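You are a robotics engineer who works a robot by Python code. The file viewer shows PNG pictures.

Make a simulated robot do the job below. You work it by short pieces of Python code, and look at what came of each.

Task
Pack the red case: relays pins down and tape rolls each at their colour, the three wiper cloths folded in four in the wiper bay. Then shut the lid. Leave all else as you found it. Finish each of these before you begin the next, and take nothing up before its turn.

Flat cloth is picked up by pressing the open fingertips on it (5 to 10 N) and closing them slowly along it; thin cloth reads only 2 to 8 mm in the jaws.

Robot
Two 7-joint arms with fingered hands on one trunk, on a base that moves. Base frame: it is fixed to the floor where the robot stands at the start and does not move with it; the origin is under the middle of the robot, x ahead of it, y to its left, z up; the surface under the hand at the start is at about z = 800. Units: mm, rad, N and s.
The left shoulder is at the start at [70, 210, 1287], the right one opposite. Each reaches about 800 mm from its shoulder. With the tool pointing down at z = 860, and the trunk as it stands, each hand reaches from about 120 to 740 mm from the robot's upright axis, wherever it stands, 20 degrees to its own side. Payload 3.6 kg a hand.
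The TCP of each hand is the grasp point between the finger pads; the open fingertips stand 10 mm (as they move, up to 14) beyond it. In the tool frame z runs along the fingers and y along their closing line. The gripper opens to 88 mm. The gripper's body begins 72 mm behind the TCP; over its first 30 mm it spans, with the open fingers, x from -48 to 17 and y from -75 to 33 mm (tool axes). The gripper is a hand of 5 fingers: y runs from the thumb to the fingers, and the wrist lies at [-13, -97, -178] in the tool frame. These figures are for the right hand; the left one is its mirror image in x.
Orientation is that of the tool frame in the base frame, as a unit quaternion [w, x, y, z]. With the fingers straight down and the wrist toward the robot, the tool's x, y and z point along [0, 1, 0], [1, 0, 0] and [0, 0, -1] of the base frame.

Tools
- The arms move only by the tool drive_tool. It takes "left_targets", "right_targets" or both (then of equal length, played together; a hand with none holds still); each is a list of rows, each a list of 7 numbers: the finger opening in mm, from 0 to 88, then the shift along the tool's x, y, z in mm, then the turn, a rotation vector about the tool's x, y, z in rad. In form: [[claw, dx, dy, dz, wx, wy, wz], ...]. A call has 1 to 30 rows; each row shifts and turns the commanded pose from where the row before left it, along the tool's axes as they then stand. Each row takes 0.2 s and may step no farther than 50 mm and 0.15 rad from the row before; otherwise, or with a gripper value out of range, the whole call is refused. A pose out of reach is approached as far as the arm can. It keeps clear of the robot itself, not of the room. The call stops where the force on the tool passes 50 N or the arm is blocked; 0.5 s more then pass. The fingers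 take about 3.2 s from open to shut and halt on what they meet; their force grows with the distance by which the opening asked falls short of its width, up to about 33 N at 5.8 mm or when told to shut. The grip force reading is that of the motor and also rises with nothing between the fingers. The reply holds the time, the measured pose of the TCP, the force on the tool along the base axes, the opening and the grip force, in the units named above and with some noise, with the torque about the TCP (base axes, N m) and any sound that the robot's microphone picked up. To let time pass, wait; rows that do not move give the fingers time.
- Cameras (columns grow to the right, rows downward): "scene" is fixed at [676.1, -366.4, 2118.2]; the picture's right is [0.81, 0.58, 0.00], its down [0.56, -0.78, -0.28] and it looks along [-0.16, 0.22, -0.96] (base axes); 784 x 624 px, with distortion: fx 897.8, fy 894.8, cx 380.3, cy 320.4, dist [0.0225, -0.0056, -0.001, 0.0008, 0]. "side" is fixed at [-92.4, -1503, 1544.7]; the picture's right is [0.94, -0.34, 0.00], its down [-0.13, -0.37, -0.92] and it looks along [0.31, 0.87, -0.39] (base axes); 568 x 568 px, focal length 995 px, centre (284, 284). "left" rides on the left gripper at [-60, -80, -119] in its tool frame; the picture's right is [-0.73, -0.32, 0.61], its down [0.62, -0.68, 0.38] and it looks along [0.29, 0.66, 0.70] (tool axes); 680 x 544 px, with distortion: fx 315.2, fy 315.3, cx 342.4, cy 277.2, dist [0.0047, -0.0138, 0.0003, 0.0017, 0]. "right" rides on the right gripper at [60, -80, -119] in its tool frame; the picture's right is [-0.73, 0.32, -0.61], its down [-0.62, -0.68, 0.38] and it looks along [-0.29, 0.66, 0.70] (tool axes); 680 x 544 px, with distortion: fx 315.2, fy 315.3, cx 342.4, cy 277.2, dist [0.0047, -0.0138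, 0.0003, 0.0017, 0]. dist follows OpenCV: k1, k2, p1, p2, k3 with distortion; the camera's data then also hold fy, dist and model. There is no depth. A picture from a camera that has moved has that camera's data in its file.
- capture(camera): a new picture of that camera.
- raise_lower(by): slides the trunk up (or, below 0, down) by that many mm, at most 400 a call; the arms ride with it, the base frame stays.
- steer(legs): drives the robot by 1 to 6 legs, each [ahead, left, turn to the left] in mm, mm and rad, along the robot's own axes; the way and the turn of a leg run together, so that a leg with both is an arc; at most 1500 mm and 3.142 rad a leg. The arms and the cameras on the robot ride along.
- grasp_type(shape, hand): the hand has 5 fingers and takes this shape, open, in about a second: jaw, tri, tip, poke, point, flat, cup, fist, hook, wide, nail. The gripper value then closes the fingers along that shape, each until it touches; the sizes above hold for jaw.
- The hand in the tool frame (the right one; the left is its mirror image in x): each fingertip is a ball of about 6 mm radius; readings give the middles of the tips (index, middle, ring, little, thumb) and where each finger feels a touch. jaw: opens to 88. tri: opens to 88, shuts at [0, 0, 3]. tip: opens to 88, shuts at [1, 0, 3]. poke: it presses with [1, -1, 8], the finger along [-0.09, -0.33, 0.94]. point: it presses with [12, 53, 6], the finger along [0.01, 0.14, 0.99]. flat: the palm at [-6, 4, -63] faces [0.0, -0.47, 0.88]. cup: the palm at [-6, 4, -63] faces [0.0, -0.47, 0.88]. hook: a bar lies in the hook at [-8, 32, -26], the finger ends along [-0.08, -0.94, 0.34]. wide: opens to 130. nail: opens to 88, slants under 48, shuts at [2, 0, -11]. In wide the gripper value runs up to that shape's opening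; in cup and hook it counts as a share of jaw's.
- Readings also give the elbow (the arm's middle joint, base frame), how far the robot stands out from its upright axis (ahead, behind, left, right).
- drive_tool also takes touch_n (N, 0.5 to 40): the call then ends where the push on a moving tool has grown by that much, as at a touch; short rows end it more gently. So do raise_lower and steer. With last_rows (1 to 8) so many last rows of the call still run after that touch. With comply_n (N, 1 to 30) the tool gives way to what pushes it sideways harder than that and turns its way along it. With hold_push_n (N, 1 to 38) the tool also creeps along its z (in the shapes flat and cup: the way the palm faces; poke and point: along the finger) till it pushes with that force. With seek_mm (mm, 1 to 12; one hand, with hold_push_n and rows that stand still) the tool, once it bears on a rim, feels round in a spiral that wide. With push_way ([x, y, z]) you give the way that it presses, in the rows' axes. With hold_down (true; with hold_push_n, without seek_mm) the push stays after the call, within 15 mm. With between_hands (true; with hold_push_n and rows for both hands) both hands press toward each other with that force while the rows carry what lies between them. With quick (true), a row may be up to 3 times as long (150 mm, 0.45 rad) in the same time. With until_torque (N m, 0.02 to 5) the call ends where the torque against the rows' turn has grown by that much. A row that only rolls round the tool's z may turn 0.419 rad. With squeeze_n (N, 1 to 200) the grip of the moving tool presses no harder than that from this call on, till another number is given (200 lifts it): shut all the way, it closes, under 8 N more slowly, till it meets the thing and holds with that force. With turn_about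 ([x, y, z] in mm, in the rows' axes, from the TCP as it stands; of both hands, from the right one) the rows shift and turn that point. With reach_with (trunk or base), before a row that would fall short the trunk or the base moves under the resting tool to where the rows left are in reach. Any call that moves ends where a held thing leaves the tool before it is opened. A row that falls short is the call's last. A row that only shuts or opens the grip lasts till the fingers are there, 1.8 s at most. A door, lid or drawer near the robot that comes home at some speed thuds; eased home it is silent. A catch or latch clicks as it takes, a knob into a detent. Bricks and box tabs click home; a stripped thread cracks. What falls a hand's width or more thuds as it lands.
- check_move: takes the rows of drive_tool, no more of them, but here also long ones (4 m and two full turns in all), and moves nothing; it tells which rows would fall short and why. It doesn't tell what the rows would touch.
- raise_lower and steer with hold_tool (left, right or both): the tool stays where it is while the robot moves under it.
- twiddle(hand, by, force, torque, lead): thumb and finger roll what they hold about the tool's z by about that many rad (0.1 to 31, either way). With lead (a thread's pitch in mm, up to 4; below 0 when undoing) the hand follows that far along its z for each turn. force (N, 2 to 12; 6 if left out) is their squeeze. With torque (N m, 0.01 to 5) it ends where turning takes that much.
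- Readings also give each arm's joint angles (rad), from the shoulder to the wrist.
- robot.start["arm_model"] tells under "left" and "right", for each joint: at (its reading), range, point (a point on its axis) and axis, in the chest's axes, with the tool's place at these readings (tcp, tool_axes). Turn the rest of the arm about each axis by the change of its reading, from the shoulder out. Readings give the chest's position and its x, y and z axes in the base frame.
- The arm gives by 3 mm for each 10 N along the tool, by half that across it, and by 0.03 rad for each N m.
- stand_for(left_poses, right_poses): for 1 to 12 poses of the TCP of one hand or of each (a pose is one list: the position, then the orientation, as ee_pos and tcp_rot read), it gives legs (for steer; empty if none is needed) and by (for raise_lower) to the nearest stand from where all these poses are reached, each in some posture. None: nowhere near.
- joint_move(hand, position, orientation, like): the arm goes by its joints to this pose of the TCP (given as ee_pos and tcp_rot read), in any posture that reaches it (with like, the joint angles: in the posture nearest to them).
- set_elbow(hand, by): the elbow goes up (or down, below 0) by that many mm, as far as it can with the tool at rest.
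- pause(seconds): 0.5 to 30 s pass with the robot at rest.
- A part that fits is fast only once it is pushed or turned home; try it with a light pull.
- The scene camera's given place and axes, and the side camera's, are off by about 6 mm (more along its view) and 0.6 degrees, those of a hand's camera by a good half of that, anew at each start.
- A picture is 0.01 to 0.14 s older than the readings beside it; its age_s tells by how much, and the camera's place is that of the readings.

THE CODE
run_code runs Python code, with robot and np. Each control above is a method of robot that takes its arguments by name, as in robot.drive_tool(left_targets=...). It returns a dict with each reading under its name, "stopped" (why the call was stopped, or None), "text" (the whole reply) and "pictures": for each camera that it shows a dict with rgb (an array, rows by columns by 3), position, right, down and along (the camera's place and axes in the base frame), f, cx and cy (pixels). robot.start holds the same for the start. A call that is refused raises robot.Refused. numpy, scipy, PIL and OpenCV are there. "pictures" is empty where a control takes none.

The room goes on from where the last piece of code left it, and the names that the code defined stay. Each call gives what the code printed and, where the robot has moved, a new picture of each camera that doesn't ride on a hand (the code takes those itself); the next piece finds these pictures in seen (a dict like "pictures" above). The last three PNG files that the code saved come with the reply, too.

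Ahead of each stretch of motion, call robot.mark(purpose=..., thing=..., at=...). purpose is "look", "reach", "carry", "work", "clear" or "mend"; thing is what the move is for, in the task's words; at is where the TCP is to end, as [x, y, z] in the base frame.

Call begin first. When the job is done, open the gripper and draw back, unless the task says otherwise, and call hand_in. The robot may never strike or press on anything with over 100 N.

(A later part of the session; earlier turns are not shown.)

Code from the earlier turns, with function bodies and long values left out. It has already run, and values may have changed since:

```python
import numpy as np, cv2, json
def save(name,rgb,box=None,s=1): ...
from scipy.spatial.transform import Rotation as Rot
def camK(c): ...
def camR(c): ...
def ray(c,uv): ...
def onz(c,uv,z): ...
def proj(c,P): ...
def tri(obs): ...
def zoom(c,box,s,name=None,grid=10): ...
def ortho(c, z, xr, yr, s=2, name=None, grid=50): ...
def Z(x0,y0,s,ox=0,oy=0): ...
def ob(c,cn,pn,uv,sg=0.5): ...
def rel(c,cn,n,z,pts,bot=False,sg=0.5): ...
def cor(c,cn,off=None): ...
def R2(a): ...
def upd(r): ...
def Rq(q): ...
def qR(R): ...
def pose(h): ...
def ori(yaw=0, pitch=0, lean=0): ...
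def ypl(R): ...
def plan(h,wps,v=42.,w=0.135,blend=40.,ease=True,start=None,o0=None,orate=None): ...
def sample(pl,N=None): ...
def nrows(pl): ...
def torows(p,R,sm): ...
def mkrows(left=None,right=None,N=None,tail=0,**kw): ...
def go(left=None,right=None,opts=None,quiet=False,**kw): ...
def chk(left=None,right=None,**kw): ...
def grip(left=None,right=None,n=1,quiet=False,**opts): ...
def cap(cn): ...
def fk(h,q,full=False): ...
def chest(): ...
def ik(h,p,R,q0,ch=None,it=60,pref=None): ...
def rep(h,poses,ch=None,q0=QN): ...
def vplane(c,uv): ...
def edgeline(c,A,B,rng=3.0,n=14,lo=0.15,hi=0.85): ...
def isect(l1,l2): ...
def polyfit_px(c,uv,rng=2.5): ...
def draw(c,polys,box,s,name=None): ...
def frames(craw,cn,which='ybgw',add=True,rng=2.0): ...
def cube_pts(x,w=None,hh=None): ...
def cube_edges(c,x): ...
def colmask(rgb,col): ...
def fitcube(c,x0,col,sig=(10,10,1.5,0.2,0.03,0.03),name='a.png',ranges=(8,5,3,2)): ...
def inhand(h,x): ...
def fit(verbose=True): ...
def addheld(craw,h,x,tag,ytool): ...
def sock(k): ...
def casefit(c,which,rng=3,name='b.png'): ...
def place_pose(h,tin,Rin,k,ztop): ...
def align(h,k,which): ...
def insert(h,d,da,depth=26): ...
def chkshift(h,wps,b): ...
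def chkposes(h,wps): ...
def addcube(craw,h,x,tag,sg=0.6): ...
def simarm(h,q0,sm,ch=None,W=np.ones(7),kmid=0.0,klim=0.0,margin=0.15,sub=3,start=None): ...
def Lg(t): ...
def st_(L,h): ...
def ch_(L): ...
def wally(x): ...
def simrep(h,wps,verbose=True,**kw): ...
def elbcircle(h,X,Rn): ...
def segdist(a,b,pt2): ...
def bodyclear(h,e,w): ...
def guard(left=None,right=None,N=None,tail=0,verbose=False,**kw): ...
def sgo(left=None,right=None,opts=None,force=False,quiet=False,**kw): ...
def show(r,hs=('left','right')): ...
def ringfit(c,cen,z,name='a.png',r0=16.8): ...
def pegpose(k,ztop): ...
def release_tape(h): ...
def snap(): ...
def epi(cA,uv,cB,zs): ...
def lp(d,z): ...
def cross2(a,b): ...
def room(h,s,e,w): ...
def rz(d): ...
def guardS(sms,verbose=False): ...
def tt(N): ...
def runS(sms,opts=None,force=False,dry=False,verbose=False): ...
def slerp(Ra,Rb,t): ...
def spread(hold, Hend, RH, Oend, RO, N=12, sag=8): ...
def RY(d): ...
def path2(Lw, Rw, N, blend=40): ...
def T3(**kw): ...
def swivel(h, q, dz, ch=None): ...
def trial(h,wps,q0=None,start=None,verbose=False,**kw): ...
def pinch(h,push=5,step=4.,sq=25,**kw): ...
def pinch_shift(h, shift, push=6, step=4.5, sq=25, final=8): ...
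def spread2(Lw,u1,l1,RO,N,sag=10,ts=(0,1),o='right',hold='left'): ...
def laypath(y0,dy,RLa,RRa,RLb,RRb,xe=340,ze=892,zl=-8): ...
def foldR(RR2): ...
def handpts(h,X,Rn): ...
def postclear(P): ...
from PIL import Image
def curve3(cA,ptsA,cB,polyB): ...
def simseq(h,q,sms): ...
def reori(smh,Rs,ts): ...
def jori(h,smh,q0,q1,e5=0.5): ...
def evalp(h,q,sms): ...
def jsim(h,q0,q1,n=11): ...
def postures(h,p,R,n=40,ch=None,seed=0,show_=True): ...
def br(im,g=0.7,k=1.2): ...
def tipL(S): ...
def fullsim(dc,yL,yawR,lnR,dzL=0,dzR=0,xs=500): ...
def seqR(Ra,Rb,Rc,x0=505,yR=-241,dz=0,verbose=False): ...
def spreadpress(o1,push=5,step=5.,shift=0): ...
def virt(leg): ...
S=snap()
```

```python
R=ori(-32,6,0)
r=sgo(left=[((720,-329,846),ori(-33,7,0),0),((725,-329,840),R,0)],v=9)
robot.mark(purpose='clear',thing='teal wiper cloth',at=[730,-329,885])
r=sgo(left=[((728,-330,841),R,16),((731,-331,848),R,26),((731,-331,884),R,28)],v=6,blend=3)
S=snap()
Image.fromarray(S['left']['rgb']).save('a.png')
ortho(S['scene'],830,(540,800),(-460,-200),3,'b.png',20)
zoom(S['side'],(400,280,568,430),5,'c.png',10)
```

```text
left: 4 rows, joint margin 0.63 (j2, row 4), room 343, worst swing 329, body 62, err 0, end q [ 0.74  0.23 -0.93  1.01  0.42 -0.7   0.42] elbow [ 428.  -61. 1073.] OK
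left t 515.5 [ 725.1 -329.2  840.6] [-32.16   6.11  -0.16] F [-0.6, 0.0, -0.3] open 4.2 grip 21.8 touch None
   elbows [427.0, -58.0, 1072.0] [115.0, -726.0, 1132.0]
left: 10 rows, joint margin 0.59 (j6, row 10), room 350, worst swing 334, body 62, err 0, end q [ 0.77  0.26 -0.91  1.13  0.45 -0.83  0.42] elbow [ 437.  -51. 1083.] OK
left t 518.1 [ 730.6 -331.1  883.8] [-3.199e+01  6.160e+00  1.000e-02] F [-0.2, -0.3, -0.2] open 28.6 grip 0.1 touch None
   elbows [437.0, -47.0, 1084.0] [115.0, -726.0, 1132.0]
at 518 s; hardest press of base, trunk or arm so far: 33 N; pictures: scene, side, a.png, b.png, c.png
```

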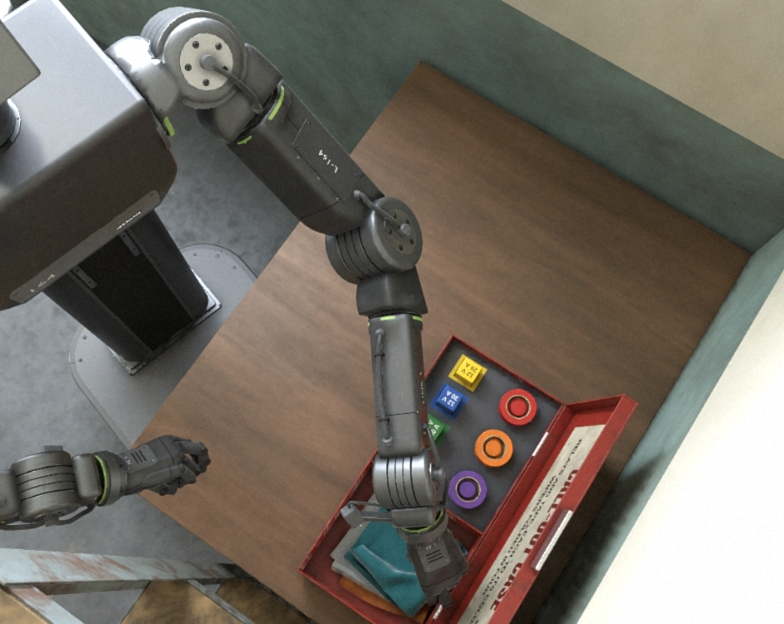

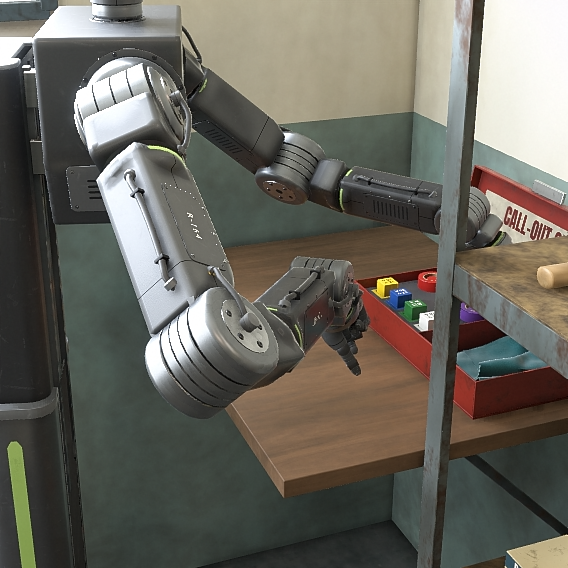

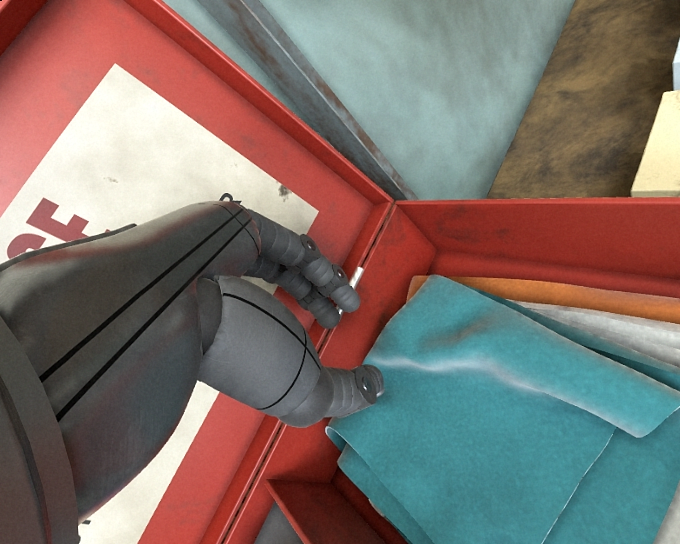

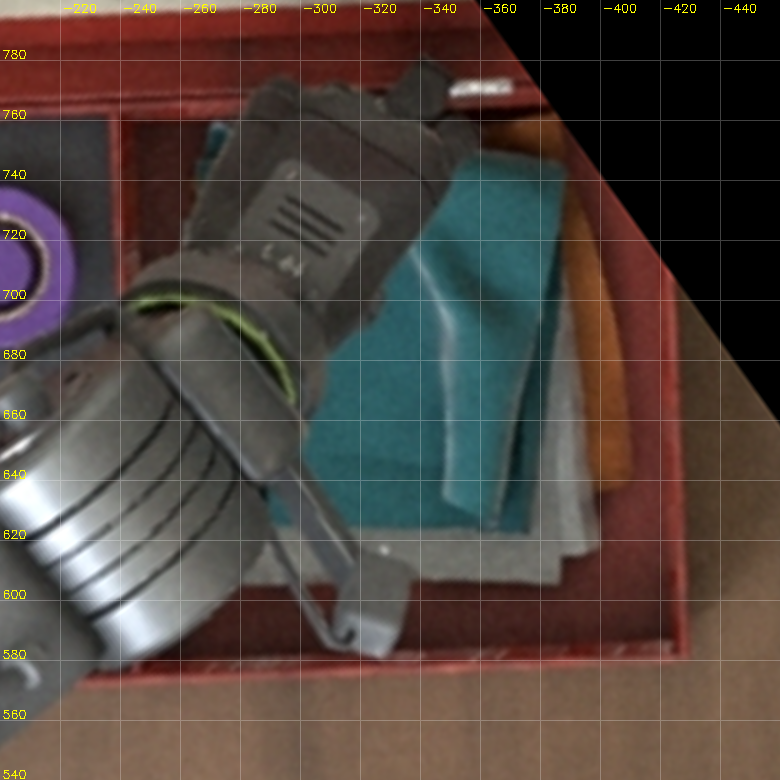

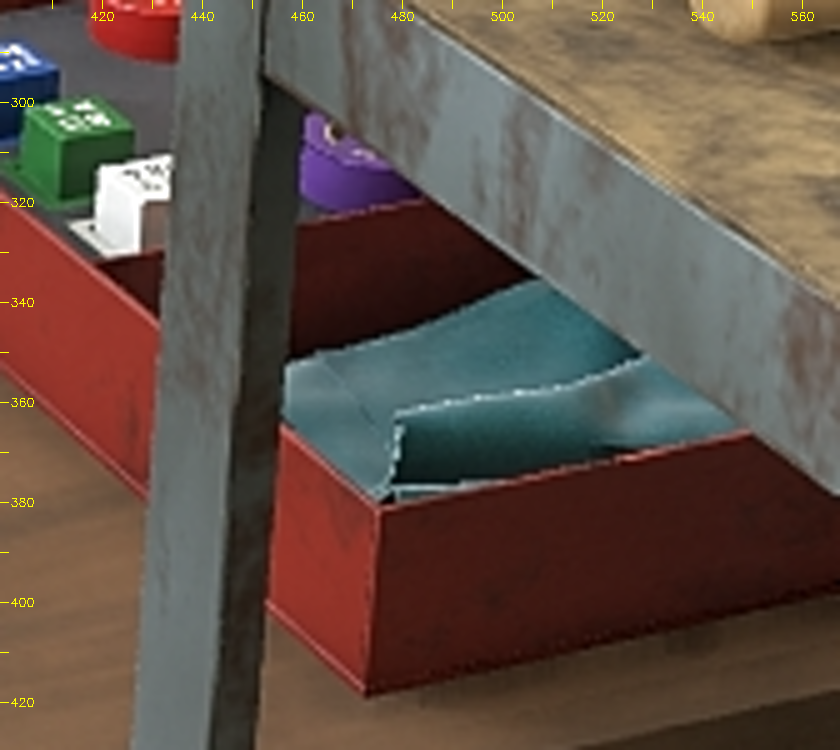

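```python
ortho(S['left'],826,(600,780),(-430,-230),5,'a.png',20)
zoom(S['left'],(320,250,680,544),3,'b.png',20)
print(T3(scene=(352,548),left=(640,435),side=(479,362)))
zoom(S['scene'],(320,490,460,624),7,'c.png',10)
print(proj(S['scene'],np.array([634,-349,835.])))
```

```text
[ 630.7 -353.8  847.7] [[np.float64(5.3), np.float64(-2.1)], [np.float64(22.5), np.float64(-14.9)], [np.float64(-0.5), np.float64(0.2)]]
[ 630.67949699 -353.79013942  847.74210994]
[361.50926139 544.71354566]
at 518 s; hardest press of base, trunk or arm so far: 33 N; pictures: a.png, b.png, c.png
```

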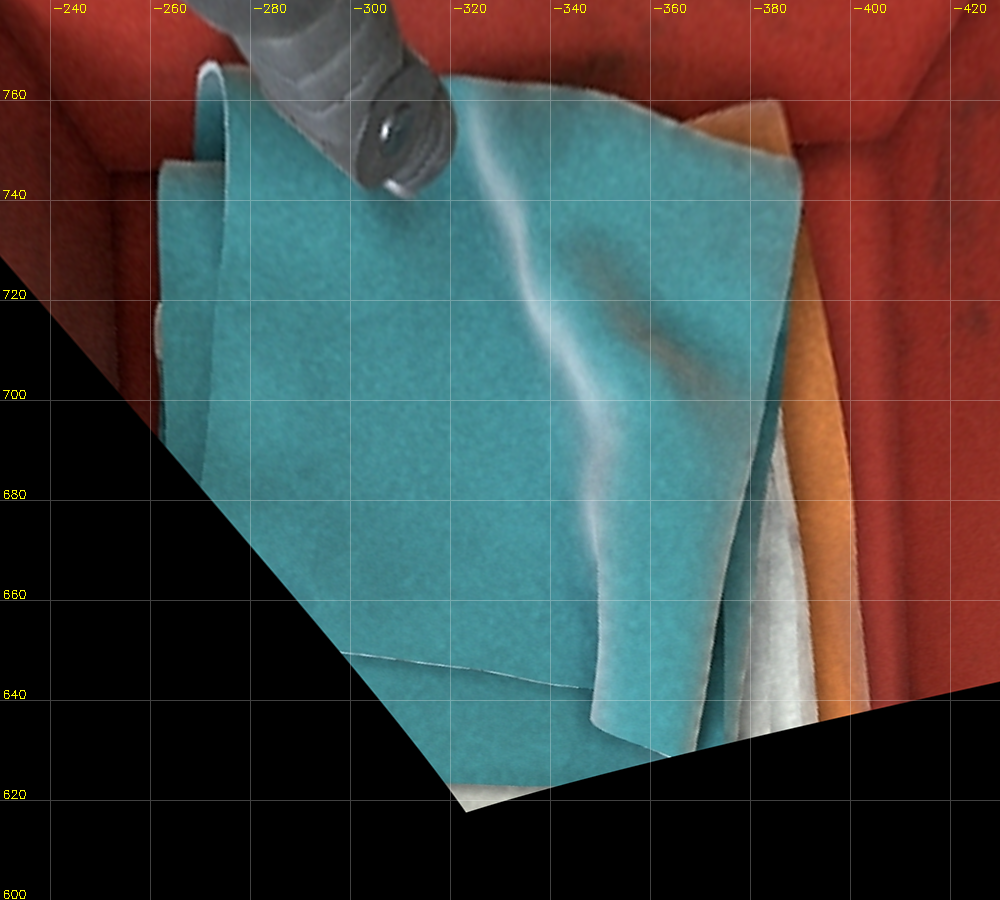

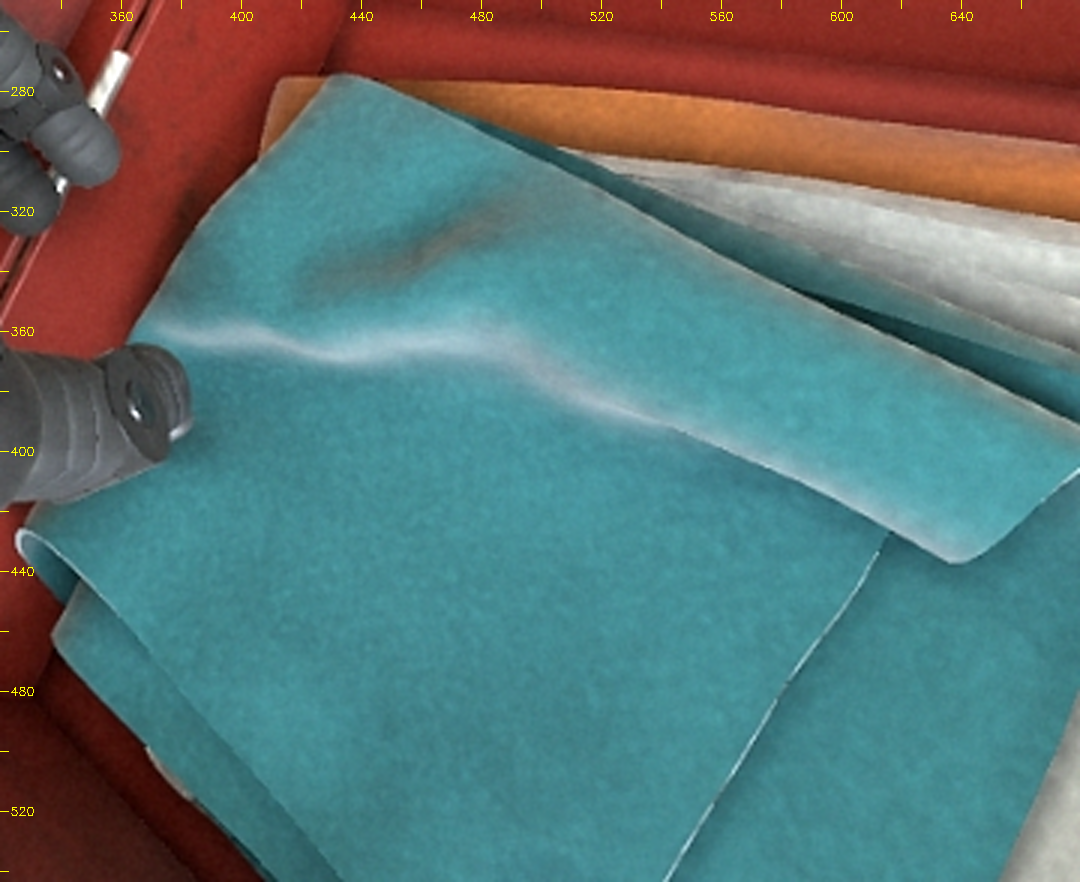

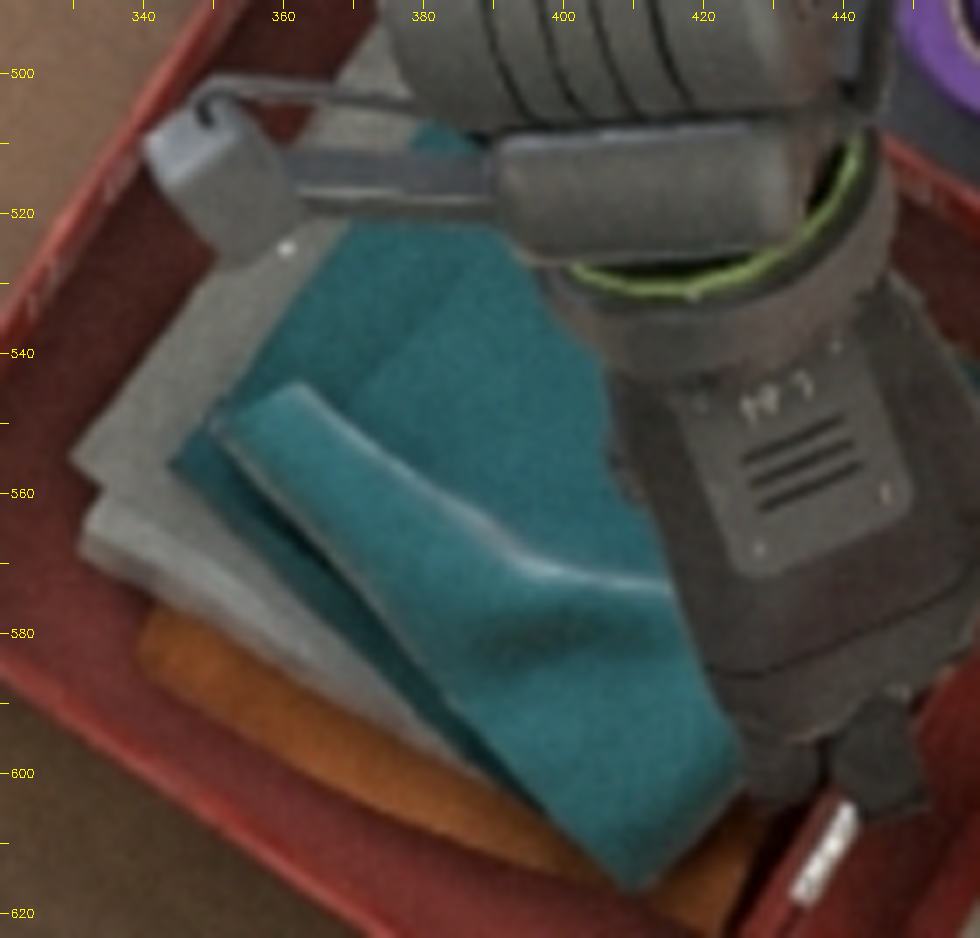

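```python
def onplane(c,px,ax,val):
    o,d=c['position'],None
    p0=onz(c,px,800);p1=onz(c,px,900);t=(val-p0[ax])/(p1[ax]-p0[ax]);return (p0+t*(p1-p0)).round(1)
for px in [(479,362),(495,359),(510,357),(520,354),(528,351)]: print('crest',onplane(S['side'],px,1,-353))
for px in [(457,353),(464,350),(480,346),(495,340),(508,335)]: print('left edge',onplane(S['side'],px,1,-268))
for px in [(464,350),(476,364)]: print('top hem',onplane(S['side'],px,0,650))
print('front hem',onplane(S['side'],(457,353),0,624),onplane(S['side'],(476,379),0,623))
print(T3(scene=(410,615),left=(433,275)))
Wb=[((700,-318,880),ori(-22,8,3),28),((664,-316,846),ori(-12,7,4),28),((660,-335,836),ori(-12,5,4),28),((658,-383,833),ori(-12,5,4),28),((657,-384,872),ori(-12,8,4),28)]
guard(left=Wb,v=14,blend=10,verbose=True)
```

```text
crest [ 632.1 -353.   847.5]
crest [ 659.5 -353.   847.8]
crest [ 685.6 -353.   846.6]
crest [ 702.9 -353.   848.8]
crest [ 716.6 -353.   851.5]
left edge [ 643.5 -268.   819.6]
left edge [ 655.9 -268.   822.8]
left edge [ 684.6 -268.   825.1]
left edge [ 711.4 -268.   831.3]
left edge [ 734.9 -268.   836.4]
top hem [ 650.  -277.7  828.5]
top hem [ 650.  -316.3  822.7]
front hem [ 624.  -301.   838.9] [ 623.  -363.3  825.5]
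[ 742.3 -386.7  831.3] [[np.float64(-0.5), np.float64(0.3)], [np.float64(-1.0), np.float64(0.9)]]
[ 742.30811323 -386.67470712  831.26273647]
left: 15 rows, joint margin 0.33 (j6, row 15), room 326, worst swing 305, body 34, err 0, end q [ 0.58  0.1  -0.88  1.32 -0.09 -1.08  0.99] elbow [ 386.  -88. 1040.] OK
    [ 724. -328.  883.] [-30.   7.   1.] [ 0.75  0.29 -0.91  1.19  0.39 -0.84  0.51] [ 432.  -44. 1079.]
    [ 711. -323.  881.] [-26.   7.   2.] [ 0.69  0.31 -0.89  1.28  0.3  -0.88  0.62] [ 421.  -34. 1068.]
    [ 699. -319.  878.] [-22.   8.   3.] [ 0.63  0.31 -0.87  1.35  0.21 -0.92  0.73] [ 409.  -28. 1057.]
    [ 689. -317.  869.] [-19.   8.   3.] [ 0.59  0.3  -0.86  1.37  0.14 -0.95  0.8 ] [ 400.  -29. 1050.]
    [ 679. -317.  860.] [-16.   7.   4.] [ 0.56  0.29 -0.85  1.39  0.08 -0.97  0.86] [ 392.  -31. 1042.]
    [ 669. -317.  850.] [-13.   7.   4.] [ 0.52  0.27 -0.85  1.4   0.02 -1.    0.92] [ 383.  -33. 1036.]
    [ 662. -324.  842.] [-12.   6.   4.] [ 0.52  0.24 -0.85  1.37 -0.01 -1.01  0.95] [ 380.  -43. 1033.]
    [ 660. -336.  837.] [-12.   5.   4.] [ 0.53  0.2  -0.86  1.32 -0.01 -1.01  0.95] [ 382.  -56. 1034.]
    [ 659. -350.  835.] [-12.   5.   4.] [ 0.55  0.16 -0.87  1.28 -0.02 -1.01  0.96] [ 383.  -68. 1035.]
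    [ 659. -364.  834.] [-12.   5.   4.] [ 0.56  0.13 -0.87  1.23 -0.04 -1.    0.97] [ 384.  -81. 1037.]
    [ 658. -377.  834.] [-12.   5.   4.] [ 0.58  0.09 -0.88  1.18 -0.06 -1.    0.98] [ 385.  -94. 1040.]
    [ 658. -383.  845.] [-12.   6.   4.] [ 0.58  0.08 -0.88  1.21 -0.07 -1.02  0.99] [ 385.  -96. 1041.]
    [ 657. -384.  858.] [-12.   7.   4.] [ 0.58  0.09 -0.88  1.27 -0.08 -1.05  0.99] [ 386.  -92. 1040.]
    [ 657. -384.  868.] [-12.   8.   4.] [ 0.58  0.1  -0.88  1.3  -0.08 -1.08  0.99] [ 386.  -89. 1040.]
    [ 657. -384.  872.] [-12.   8.   4.] [ 0.58  0.1  -0.88  1.32 -0.09 -1.08  0.99] [ 386.  -88. 1040.]
at 518 s; hardest press of base, trunk or arm so far: 33 N; pictures: none, as the robot has not moved
```

```python
zoom(S['scene'],(500,380,660,624),5,'a.png',10)
zoom(S['side'],(460,150,568,260),10,'b.png',10)
Image.fromarray(br(S['right']['rgb'],0.8,1.1)).save('c.png')
```

```text
at 518 s; hardest press of base, trunk or arm so far: 33 N; pictures: a.png, b.png, c.png
```

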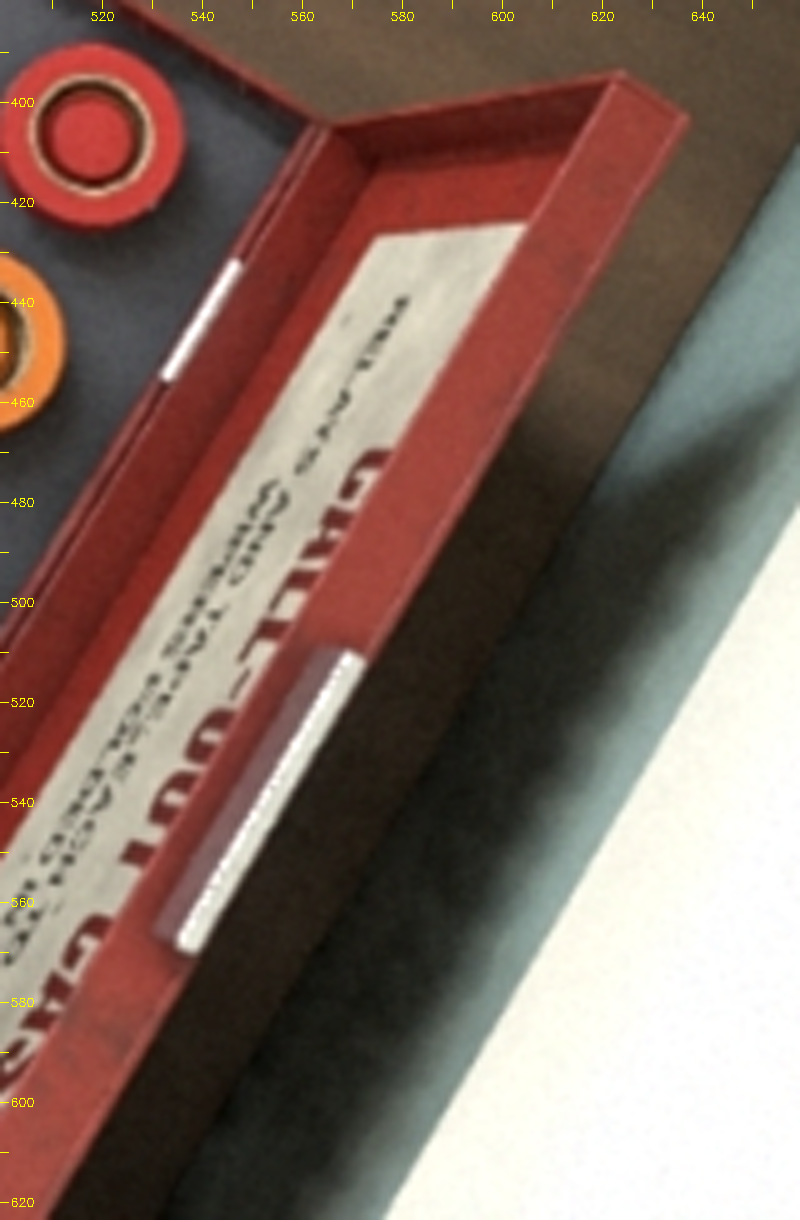

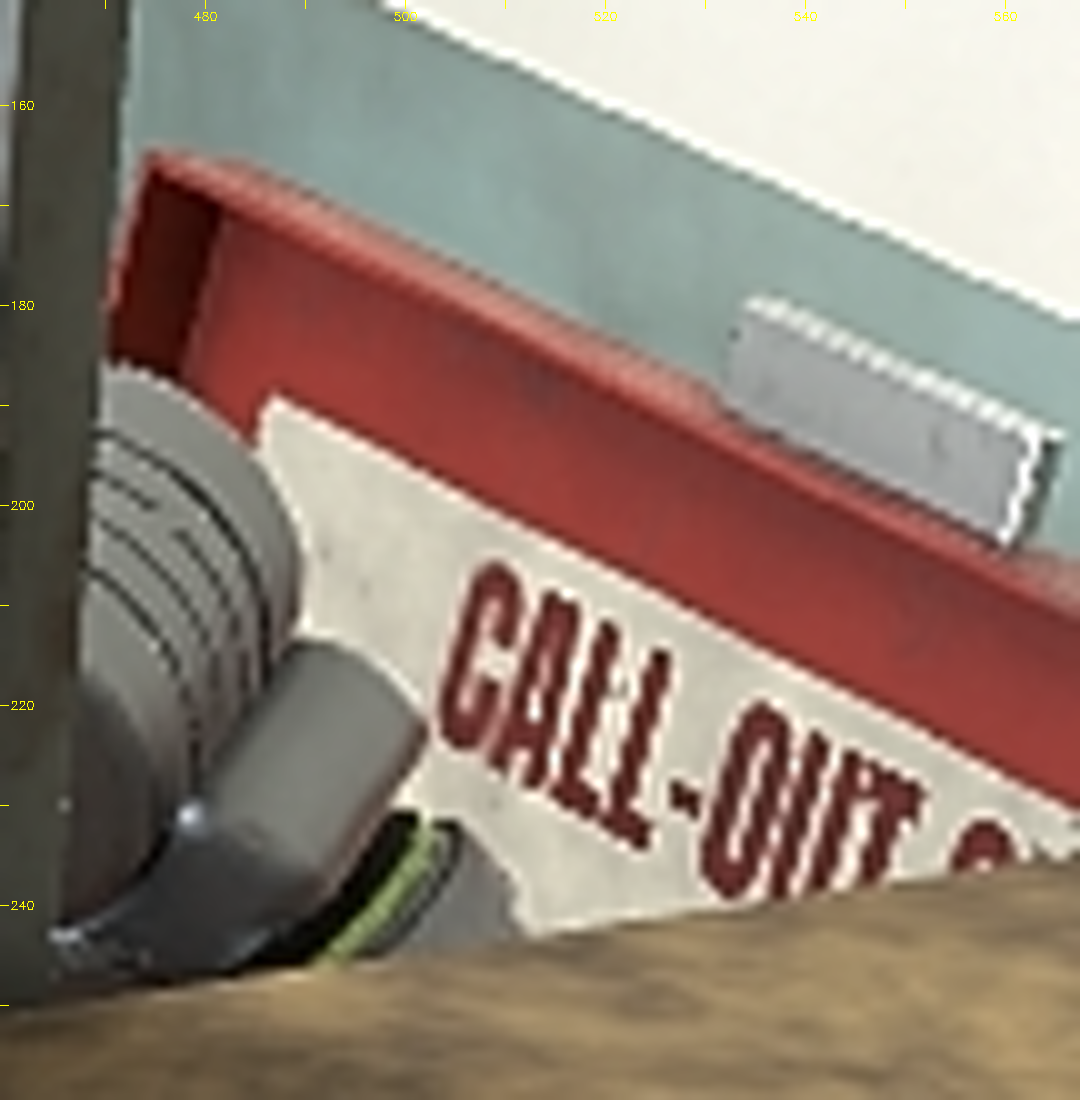

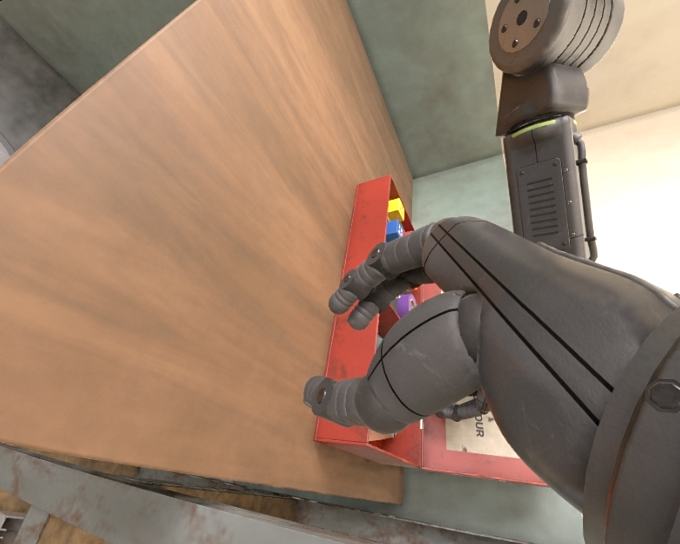

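```python
print('tab top front L',T3(scene=(568.5,509.5),side=(534.5,180)))
print('tab top back L',T3(scene=(572.5,511.5),side=(537.5,179)))
print('tab top front R',T3(scene=(534.5,568.5),side=(562.7,193)))
print('tab top back R',T3(scene=(538.5,571),side=(565.7,193)))
print('tab base front L',T3(scene=(563,508.5),side=(532,190.3)))
print('tab base front R',T3(scene=(530,566.5),side=(560,204)))
print('rim front L',T3(scene=(623.5,393.5),side=(474,164.5)))
print('rim back L',T3(scene=(637.5,403),side=(483,165.5)))
for px in [(546.5,431.5),(532.5,455.5),(443,604),(434.5,618)]: print('hinge',onz(S['scene'],px,863))
print('hinge in left cam',onz(S['left'],(359,268),863),T3(scene=(434.5,618),left=(360,268)))
for px in [(453,335.5),(299.5,568.5),(563,404)]: print('case corner',onz(S['scene'],px,861))
```

```text
[ 813.8 -180.4 1063.1] [[np.float64(0.2), np.float64(0.5)], [np.float64(-0.4), np.float64(-0.0)]]
tab top front L [ 813.81165153 -180.40828694 1063.06865479]
[ 819.  -180.1 1064.2] [[np.float64(0.3), np.float64(0.8)], [np.float64(-0.6), np.float64(-0.0)]]
tab top back L [ 819.00820097 -180.08117305 1064.15478013]
[ 816.4 -258.2 1064.4] [[np.float64(-0.3), np.float64(-0.8)], [np.float64(0.6), np.float64(0.0)]]
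tab top front R [ 816.35241099 -258.22828925 1064.38520003]
[ 821.8 -257.9 1063.7] [[np.float64(-0.2), np.float64(-0.6)], [np.float64(0.5), np.float64(0.0)]]
tab top back R [ 821.8099984  -257.94772338 1063.71633858]
[ 810.5 -180.4 1046. ] [[np.float64(0.3), np.float64(0.8)], [np.float64(-0.6), np.float64(-0.0)]]
tab base front L [ 810.49160966 -180.44747807 1045.9807106 ]
[ 813.6 -257.8 1046.6] [[np.float64(-0.2), np.float64(-0.5)], [np.float64(0.4), np.float64(0.0)]]
tab base front R [ 813.56227883 -257.77764613 1046.55713743]
[ 795.3  -20.4 1046.7] [[np.float64(0.0), np.float64(0.1)], [np.float64(-0.0), np.float64(-0.0)]]
rim front L [ 795.30736658  -20.39119944 1046.69864467]
[ 815.3  -18.9 1042.4] [[np.float64(-0.2), np.float64(-0.4)], [np.float64(0.3), np.float64(0.0)]]
rim back L [ 815.27953254  -18.87561034 1042.40101615]
hinge [755.67819937 -71.24617225 863.        ]
hinge [ 758.09914312 -111.21388226  863.        ]
hinge [ 768.94294669 -348.20542413  863.        ]
hinge [ 769.82651513 -369.5109328   863.        ]
[ 769.9 -369.6  862.2] [[np.float64(-0.1), np.float64(0.1)], [np.float64(-0.1), np.float64(0.1)]]
hinge in left cam [ 769.76164564 -369.30138714  863.        ] [ 769.85502794 -369.61031702  862.22625298]
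case corner [568.93463126 -31.40981172 861.        ]
case corner [ 584.96104988 -423.75959967  861.        ]
case corner [753.49285429 -23.80581992 861.        ]
at 518 s; hardest press of base, trunk or arm so far: 33 N; pictures: none, as the robot has not moved
```

```python
zoom(S['scene'],(560,220,784,624),2,'a.png',10)
```

```text
at 518 s; hardest press of base, trunk or arm so far: 33 N; pictures: a.png
```

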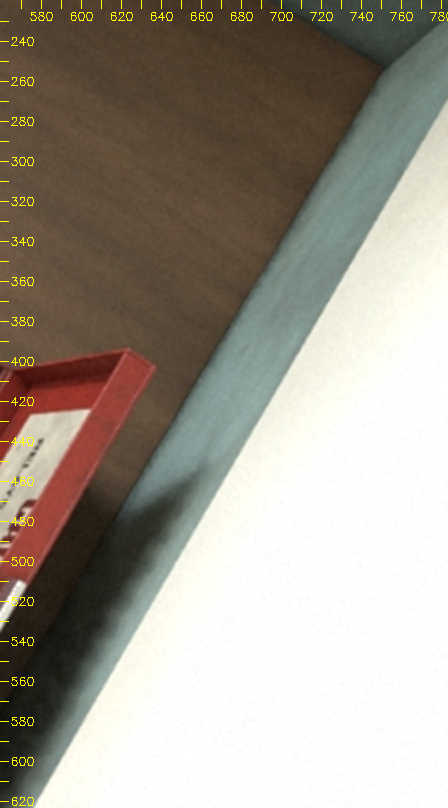

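```python
curve3('side',[(500,150.3),(530,164),(560,178.5)],'scene',[(784,270),(577,624)])
for px in [(750,254),(655,412),(600,501)]: print('table back',onz(S['scene'],px,800))
YAW=2.7
HP=np.array([762.7,-219,862.3]);NN=np.array([np.cos(np.radians(YAW)),np.sin(np.radians(YAW)),0]);ZZ=np.array([0,0,1.]);AX=np.cross(ZZ,NN)
def lidpose(phi,p,rc=201.,off=10.,yaw=YAW,s=0.):
    f=np.radians(phi);u=-np.cos(f)*NN+np.sin(f)*ZZ;m=np.sin(f)*NN+np.cos(f)*ZZ
    R=ori(yaw,p);return HP+s*AX+rc*u+off*m-R.apply([0,0,3.]),R
def pitchof(phi,p0=15,p1=60): return np.interp(phi,[0,102.8],[p1,p0])
Wb=[((700,-318,880),ori(-22,8,3),28),((664,-314,850),ori(-12,7,4),28),((660,-332,839),ori(-12,5,4),28),((658,-383,837),ori(-12,5,4),28),((660,-380,885),ori(-12,10,4),28)]
q,s0=trial('left',Wb,v=14,blend=10)
for p0 in (15,22):
    print('--- p0',p0)
    P0,R0_=lidpose(102.8,p0,s=15)
    Wa=[((700,-300,1000),ori(-8,22,2),28),((765,-215,1092),ori(0,p0+4),28),(P0+[0,0,36],R0_,28),(P0,R0_,28)]
    q1,s1=trial('left',Wa,q0=q,start=s0,v=35,blend=25,verbose=(p0==15))
    Wc=[lidpose(f,pitchof(f,p0),s=15)+(9,) for f in np.linspace(102.8,0,14)[1:]]
    q2,s2=trial('left',Wc,q0=q1,start=s1,v=25,blend=10,verbose=(p0==15))
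```

```text
(500, 150.3) [710.1 396.3] [ 881.9   36.9 1049.4] 0.1
(530, 164) [671.7 462.1] [ 884.6  -59.2 1049.5] 0.1
(560, 178.5) [635.3 524.4] [ 887.6 -146.5 1048.1] 0.0
table back [865.47746143 363.80892152 800.        ]
table back [874.53754306  62.22331235 800.        ]
table back [877.22200121 -96.82847474 800.        ]
left: 16 rows, joint margin 0.32 (j6, row 16), room 325, worst swing 304, body 35, err 0, end q [ 0.58  0.13 -0.88  1.37 -0.1  -1.1   0.99] elbow [ 387.  -81. 1040.] OK
--- p0 15
left: 12 rows, joint margin 0.00 (j6, row 9), room 298, worst swing 244, body 44, err 0, end q [ 0.87  0.38 -0.62  1.38  0.12 -1.29  0.78] elbow [ 461.  -17. 1118.] OK
    [ 665. -370.  900.] [-11.  12.   4.] [ 0.57  0.16 -0.87  1.43 -0.11 -1.12  0.99] [ 389.  -71. 1040.]
    [ 675. -351.  927.] [-11.  14.   3.] [ 0.57  0.21 -0.85  1.53 -0.12 -1.17  0.99] [ 392.  -55. 1042.]
    [ 684. -332.  955.] [-10.  17.   3.] [ 0.58  0.26 -0.82  1.62 -0.13 -1.2   0.98] [ 396.  -40. 1045.]
    [ 694. -313.  982.] [-9. 20.  2.] [ 0.59  0.31 -0.8   1.69 -0.13 -1.23  0.97] [ 401.  -25. 1050.]
    [ 706. -293. 1007.] [-7. 22.  2.] [ 0.61  0.35 -0.77  1.74 -0.11 -1.27  0.95] [ 407.  -14. 1057.]
    [ 721. -272. 1030.] [-5. 21.  1.] [ 0.65  0.38 -0.73  1.75 -0.05 -1.32  0.91] [ 418.   -8. 1068.]
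    [ 737. -251. 1053.] [-3. 20.  1.] [ 0.7   0.4  -0.68  1.74  0.   -1.36  0.88] [ 429.   -3. 1081.]
    [ 753. -230. 1075.] [-1. 20.  0.] [ 0.75  0.42 -0.65  1.72  0.05 -1.4   0.84] [ 440.    0. 1094.]
    [ 777. -213. 1092.] [ 1. 18.  0.] [ 0.82  0.42 -0.62  1.63  0.1  -1.41  0.8 ] [ 453.   -2. 1110.]
    [ 809. -203. 1092.] [ 3. 15.  0.] [ 0.91  0.38 -0.6   1.44  0.14 -1.37  0.76] [ 467.  -16. 1128.]
    [ 815. -201. 1069.] [ 3. 15.  0.] [ 0.89  0.38 -0.61  1.39  0.12 -1.31  0.77] [ 463.  -17. 1122.]
    [ 815. -201. 1059.] [ 3. 15.  0.] [ 0.87  0.38 -0.62  1.38  0.12 -1.29  0.78] [ 461.  -17. 1118.]
left: 16 rows, joint margin 0.00 (j6, row 5), room 230, worst swing 213, body 72, err 0, end q [ 0.07  0.43 -1.06  1.58 -1.5  -1.35  1.94] elbow [263.  40. 999.] OK
    [ 802. -202. 1062.] [ 3. 17.  0.] [ 0.83  0.4  -0.62  1.48  0.09 -1.32  0.81] [ 454.   -9. 1110.]
    [ 777. -203. 1065.] [ 3. 20.  0.] [ 0.76  0.43 -0.63  1.63  0.02 -1.36  0.86] [ 441.    5. 1097.]
    [ 753. -204. 1066.] [ 3. 23.  0.] [ 0.69  0.46 -0.64  1.76 -0.05 -1.39  0.91] [ 427.   16. 1085.]
    [ 728. -206. 1063.] [ 3. 26.  0.] [ 0.62  0.49 -0.66  1.88 -0.13 -1.41  0.96] [ 413.   27. 1073.]
    [ 704. -207. 1058.] [ 3. 29.  0.] [ 0.52  0.47 -0.65  1.97 -0.24 -1.41  0.97] [ 391.   29. 1055.]
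    [ 680. -208. 1049.] [ 3. 32. -0.] [ 0.44  0.49 -0.68  2.05 -0.35 -1.41  1.02] [ 373.   37. 1045.]
    [ 658. -209. 1038.] [ 3. 35. -0.] [ 0.37  0.5  -0.72  2.1  -0.48 -1.39  1.08] [ 354.   45. 1036.]
    [ 637. -210. 1024.] [ 3. 38. -0.] [ 0.29  0.51 -0.77  2.12 -0.61 -1.37  1.15] [ 335.   52. 1028.]
    [ 619. -211. 1007.] [ 3. 41. -0.] [ 0.22  0.52 -0.82  2.12 -0.75 -1.35  1.24] [ 317.   58. 1022.]
    [ 602. -212.  989.] [ 3. 45. -0.] [ 0.16  0.52 -0.86  2.09 -0.9  -1.32  1.33] [ 300.   62. 1017.]
    [ 588. -212.  968.] [ 3. 48. -0.] [ 0.11  0.52 -0.91  2.04 -1.04 -1.3   1.44] [ 286.   64. 1014.]
    [ 576. -213.  946.] [ 3. 51.  0.] [ 0.08  0.51 -0.95  1.96 -1.17 -1.3   1.56] [ 275.   63. 1010.]
    [ 568. -213.  923.] [ 3. 54.  0.] [ 0.06  0.49 -0.99  1.85 -1.3  -1.3   1.68] [ 268.   59. 1007.]
    [ 562. -213.  899.] [ 3. 57. -0.] [ 0.06  0.46 -1.03  1.73 -1.41 -1.32  1.81] [ 264.   52. 1003.]
    [ 560. -214.  881.] [ 3. 59.  0.] [ 0.06  0.44 -1.05  1.62 -1.48 -1.34  1.9 ] [ 264.   44. 1000.]
    [ 559. -214.  874.] [ 3. 60.  0.] [ 0.07  0.43 -1.06  1.58 -1.5  -1.35  1.94] [263.  40. 999.]
--- p0 22
left: 12 rows, joint margin 0.08 (j6, row 8), room 291, worst swing 239, body 44, err 0, end q [ 0.81  0.4  -0.64  1.46  0.   -1.22  0.86] elbow [ 451.   -7. 1106.] OK
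left: 16 rows, joint margin 0.04 (j6, row 16), room 227, worst swing 214, body 74, err 0, end q [ 0.09  0.44 -1.09  1.58 -1.48 -1.38  1.94] elbow [ 270.   41. 1001.] OK
at 518 s; hardest press of base, trunk or arm so far: 33 N; pictures: none, as the robot has not moved
```

```python
def lidpose(phi,p,rc=201.,off=10.,psi=0.,s=0.):
    f=np.radians(phi);u=-np.cos(f)*NN+np.sin(f)*ZZ;m=np.sin(f)*NN+np.cos(f)*ZZ
    R=Rot.from_rotvec(m*np.radians(psi))*ori(YAW,p);return HP+s*AX+rc*u+off*m-R.apply([0,0,3.]),R
q,s0=trial('left',Wb,v=14,blend=10)
for psi in (-12,-20):
  for p0,pm in ((12,40),(18,42)):
    print('--- psi',psi,'p0',p0)
    pf=lambda f:np.interp(f,[0,62,102.8],[61,pm,p0])
    P0,R0_=lidpose(102.8,p0,s=12,psi=psi)
    Wa=[((700,-300,1000),ori(-10,24,6),28),((768,-215,1092),ori(-2,p0+10,-psi),28),(P0+[3,0,34],R0_,28),(P0,R0_,28)]
    q1,s1=trial('left',Wa,q0=q,start=s0,v=35,blend=25)
    Wc=[lidpose(f,pf(f),s=12,psi=psi)+(9,) for f in np.linspace(102.8,0,14)[1:]]
    q2,s2=trial('left',Wc,q0=q1,start=s1,v=25,blend=10,verbose=(p0==18 and psi==-12))
```

```text
left: 16 rows, joint margin 0.32 (j6, row 16), room 325, worst swing 304, body 35, err 0, end q [ 0.58  0.13 -0.88  1.37 -0.1  -1.1   0.99] elbow [ 387.  -81. 1040.] OK
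--- psi -12 p0 12
left: 13 rows, joint margin 0.11 (j6, row 11), room 264, worst swing 210, body 45, err 0, end q [ 0.86  0.41 -0.58  1.39  0.25 -1.24  0.89] elbow [ 459.   -5. 1118.] OK
left: 16 rows, joint margin 0.16 (j6, row 2), room 203, worst swing 184, body 83, err 0, end q [-0.02  0.49 -0.95  1.61 -1.66 -1.1   2.07] elbow [ 248.   65. 1006.] OK
--- psi -12 p0 18
left: 13 rows, joint margin 0.16 (j6, row 11), room 257, worst swing 206, body 45, err 0, end q [ 0.8   0.42 -0.58  1.45  0.13 -1.19  0.96] elbow [ 450.   -0. 1106.] OK
left: 16 rows, joint margin 0.21 (j6, row 2), room 205, worst swing 184, body 82, err 0, end q [-0.02  0.49 -0.94  1.61 -1.66 -1.09  2.07] elbow [ 247.   65. 1005.] OK
    [ 802. -205. 1062.] [ 9. 20. 13.] [ 0.76  0.44 -0.59  1.55  0.09 -1.2   0.99] [ 441.    9. 1098.]
    [ 777. -206. 1065.] [ 8. 24. 13.] [ 0.67  0.48 -0.59  1.7   0.01 -1.2   1.05] [ 424.   23. 1084.]
    [ 753. -207. 1066.] [ 8. 28. 14.] [ 0.59  0.51 -0.6   1.82 -0.08 -1.2   1.1 ] [ 407.   36. 1071.]
    [ 728. -208. 1063.] [ 8. 32. 14.] [ 0.5   0.53 -0.61  1.93 -0.2  -1.19  1.15] [ 388.   48. 1060.]
    [ 704. -209. 1057.] [ 7. 36. 14.] [ 0.41  0.55 -0.63  2.01 -0.33 -1.16  1.21] [ 367.   58. 1049.]
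    [ 680. -210. 1049.] [ 7. 41. 14.] [ 0.32  0.57 -0.65  2.07 -0.48 -1.13  1.28] [ 345.   66. 1039.]
    [ 658. -211. 1037.] [ 6. 43. 14.] [ 0.24  0.58 -0.68  2.11 -0.61 -1.1   1.33] [ 326.   74. 1033.]
    [ 638. -212. 1023.] [ 4. 46. 13.] [ 0.16  0.58 -0.7   2.12 -0.74 -1.07  1.39] [ 307.   80. 1028.]
    [ 619. -213. 1007.] [ 3. 48. 12.] [ 0.09  0.59 -0.73  2.11 -0.88 -1.04  1.46] [ 289.   85. 1024.]
    [ 602. -214.  988.] [ 1. 50. 11.] [ 0.04  0.58 -0.76  2.08 -1.02 -1.02  1.55] [ 273.   88. 1021.]
    [ 588. -215.  968.] [-0. 52.  9.] [-0.01  0.58 -0.79  2.03 -1.17 -1.    1.65] [ 260.   88. 1019.]
    [ 577. -215.  946.] [-2. 55.  7.] [-0.04  0.57 -0.83  1.96 -1.32 -1.    1.75] [ 251.   87. 1016.]
    [ 568. -216.  923.] [-4. 57.  5.] [-0.05  0.55 -0.87  1.86 -1.45 -1.02  1.86] [ 246.   83. 1013.]
    [ 562. -216.  898.] [-7. 59.  3.] [-0.04  0.52 -0.9   1.75 -1.56 -1.05  1.97] [ 245.   76. 1010.]
    [ 560. -216.  881.] [-8. 60.  1.] [-0.03  0.5  -0.93  1.65 -1.64 -1.08  2.04] [ 246.   68. 1007.]
    [ 559. -216.  874.] [-9. 61. -0.] [-0.02  0.49 -0.94  1.61 -1.66 -1.09  2.07] [ 247.   65. 1005.]
--- psi -20 p0 12
left: 13 rows, joint margin 0.18 (j6, row 11), room 252, worst swing 197, body 45, err 0, end q [ 0.82  0.44 -0.54  1.42  0.3  -1.17  0.98] elbow [ 452.    5. 1112.] OK
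left: 16 rows, joint margin 0.24 (j6, row 1), room 201, worst swing 164, body 84, err 0, end q [-0.12  0.49 -0.77  1.63 -1.86 -0.86  2.22] elbow [ 224.   74. 1007.] OK
--- psi -20 p0 18
left: 13 rows, joint margin 0.22 (j6, row 11), room 247, worst swing 195, body 45, err 0, end q [ 0.77  0.44 -0.55  1.48  0.17 -1.13  1.05] elbow [ 443.    7. 1100.] OK
left: 16 rows, joint margin 0.28 (j6, row 1), room 202, worst swing 166, body 84, err 0, end q [-0.12  0.49 -0.78  1.63 -1.85 -0.87  2.21] elbow [ 225.   74. 1007.] OK
at 518 s; hardest press of base, trunk or arm so far: 33 N; pictures: none, as the robot has not moved
```

```python
robot.mark(purpose='work',thing='teal wiper cloth',at=[658,-383,837])
r=sgo(left=Wb,v=14,blend=10)
S=snap()
Image.fromarray(S['left']['rgb']).save('a.png')
ortho(S['scene'],830,(540,800),(-460,-200),3,'b.png',20)
zoom(S['side'],(400,280,568,430),5,'c.png',10)
```

```text
left: 16 rows, joint margin 0.32 (j6, row 16), room 325, worst swing 304, body 35, err 0, end q [ 0.58  0.13 -0.88  1.37 -0.1  -1.1   0.99] elbow [ 387.  -81. 1040.] OK
left t 521.8 [ 660.  -380.2  885.6] [-11.98   9.55   3.9 ] F [0.0, -0.2, 0.5] open 28.6 grip 0.0 touch None
   elbows [387.0, -80.0, 1039.0] [115.0, -726.0, 1132.0]
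at 522 s; hardest press of base, trunk or arm so far: 33 N; pictures: scene, side, a.png, b.png, c.png
```

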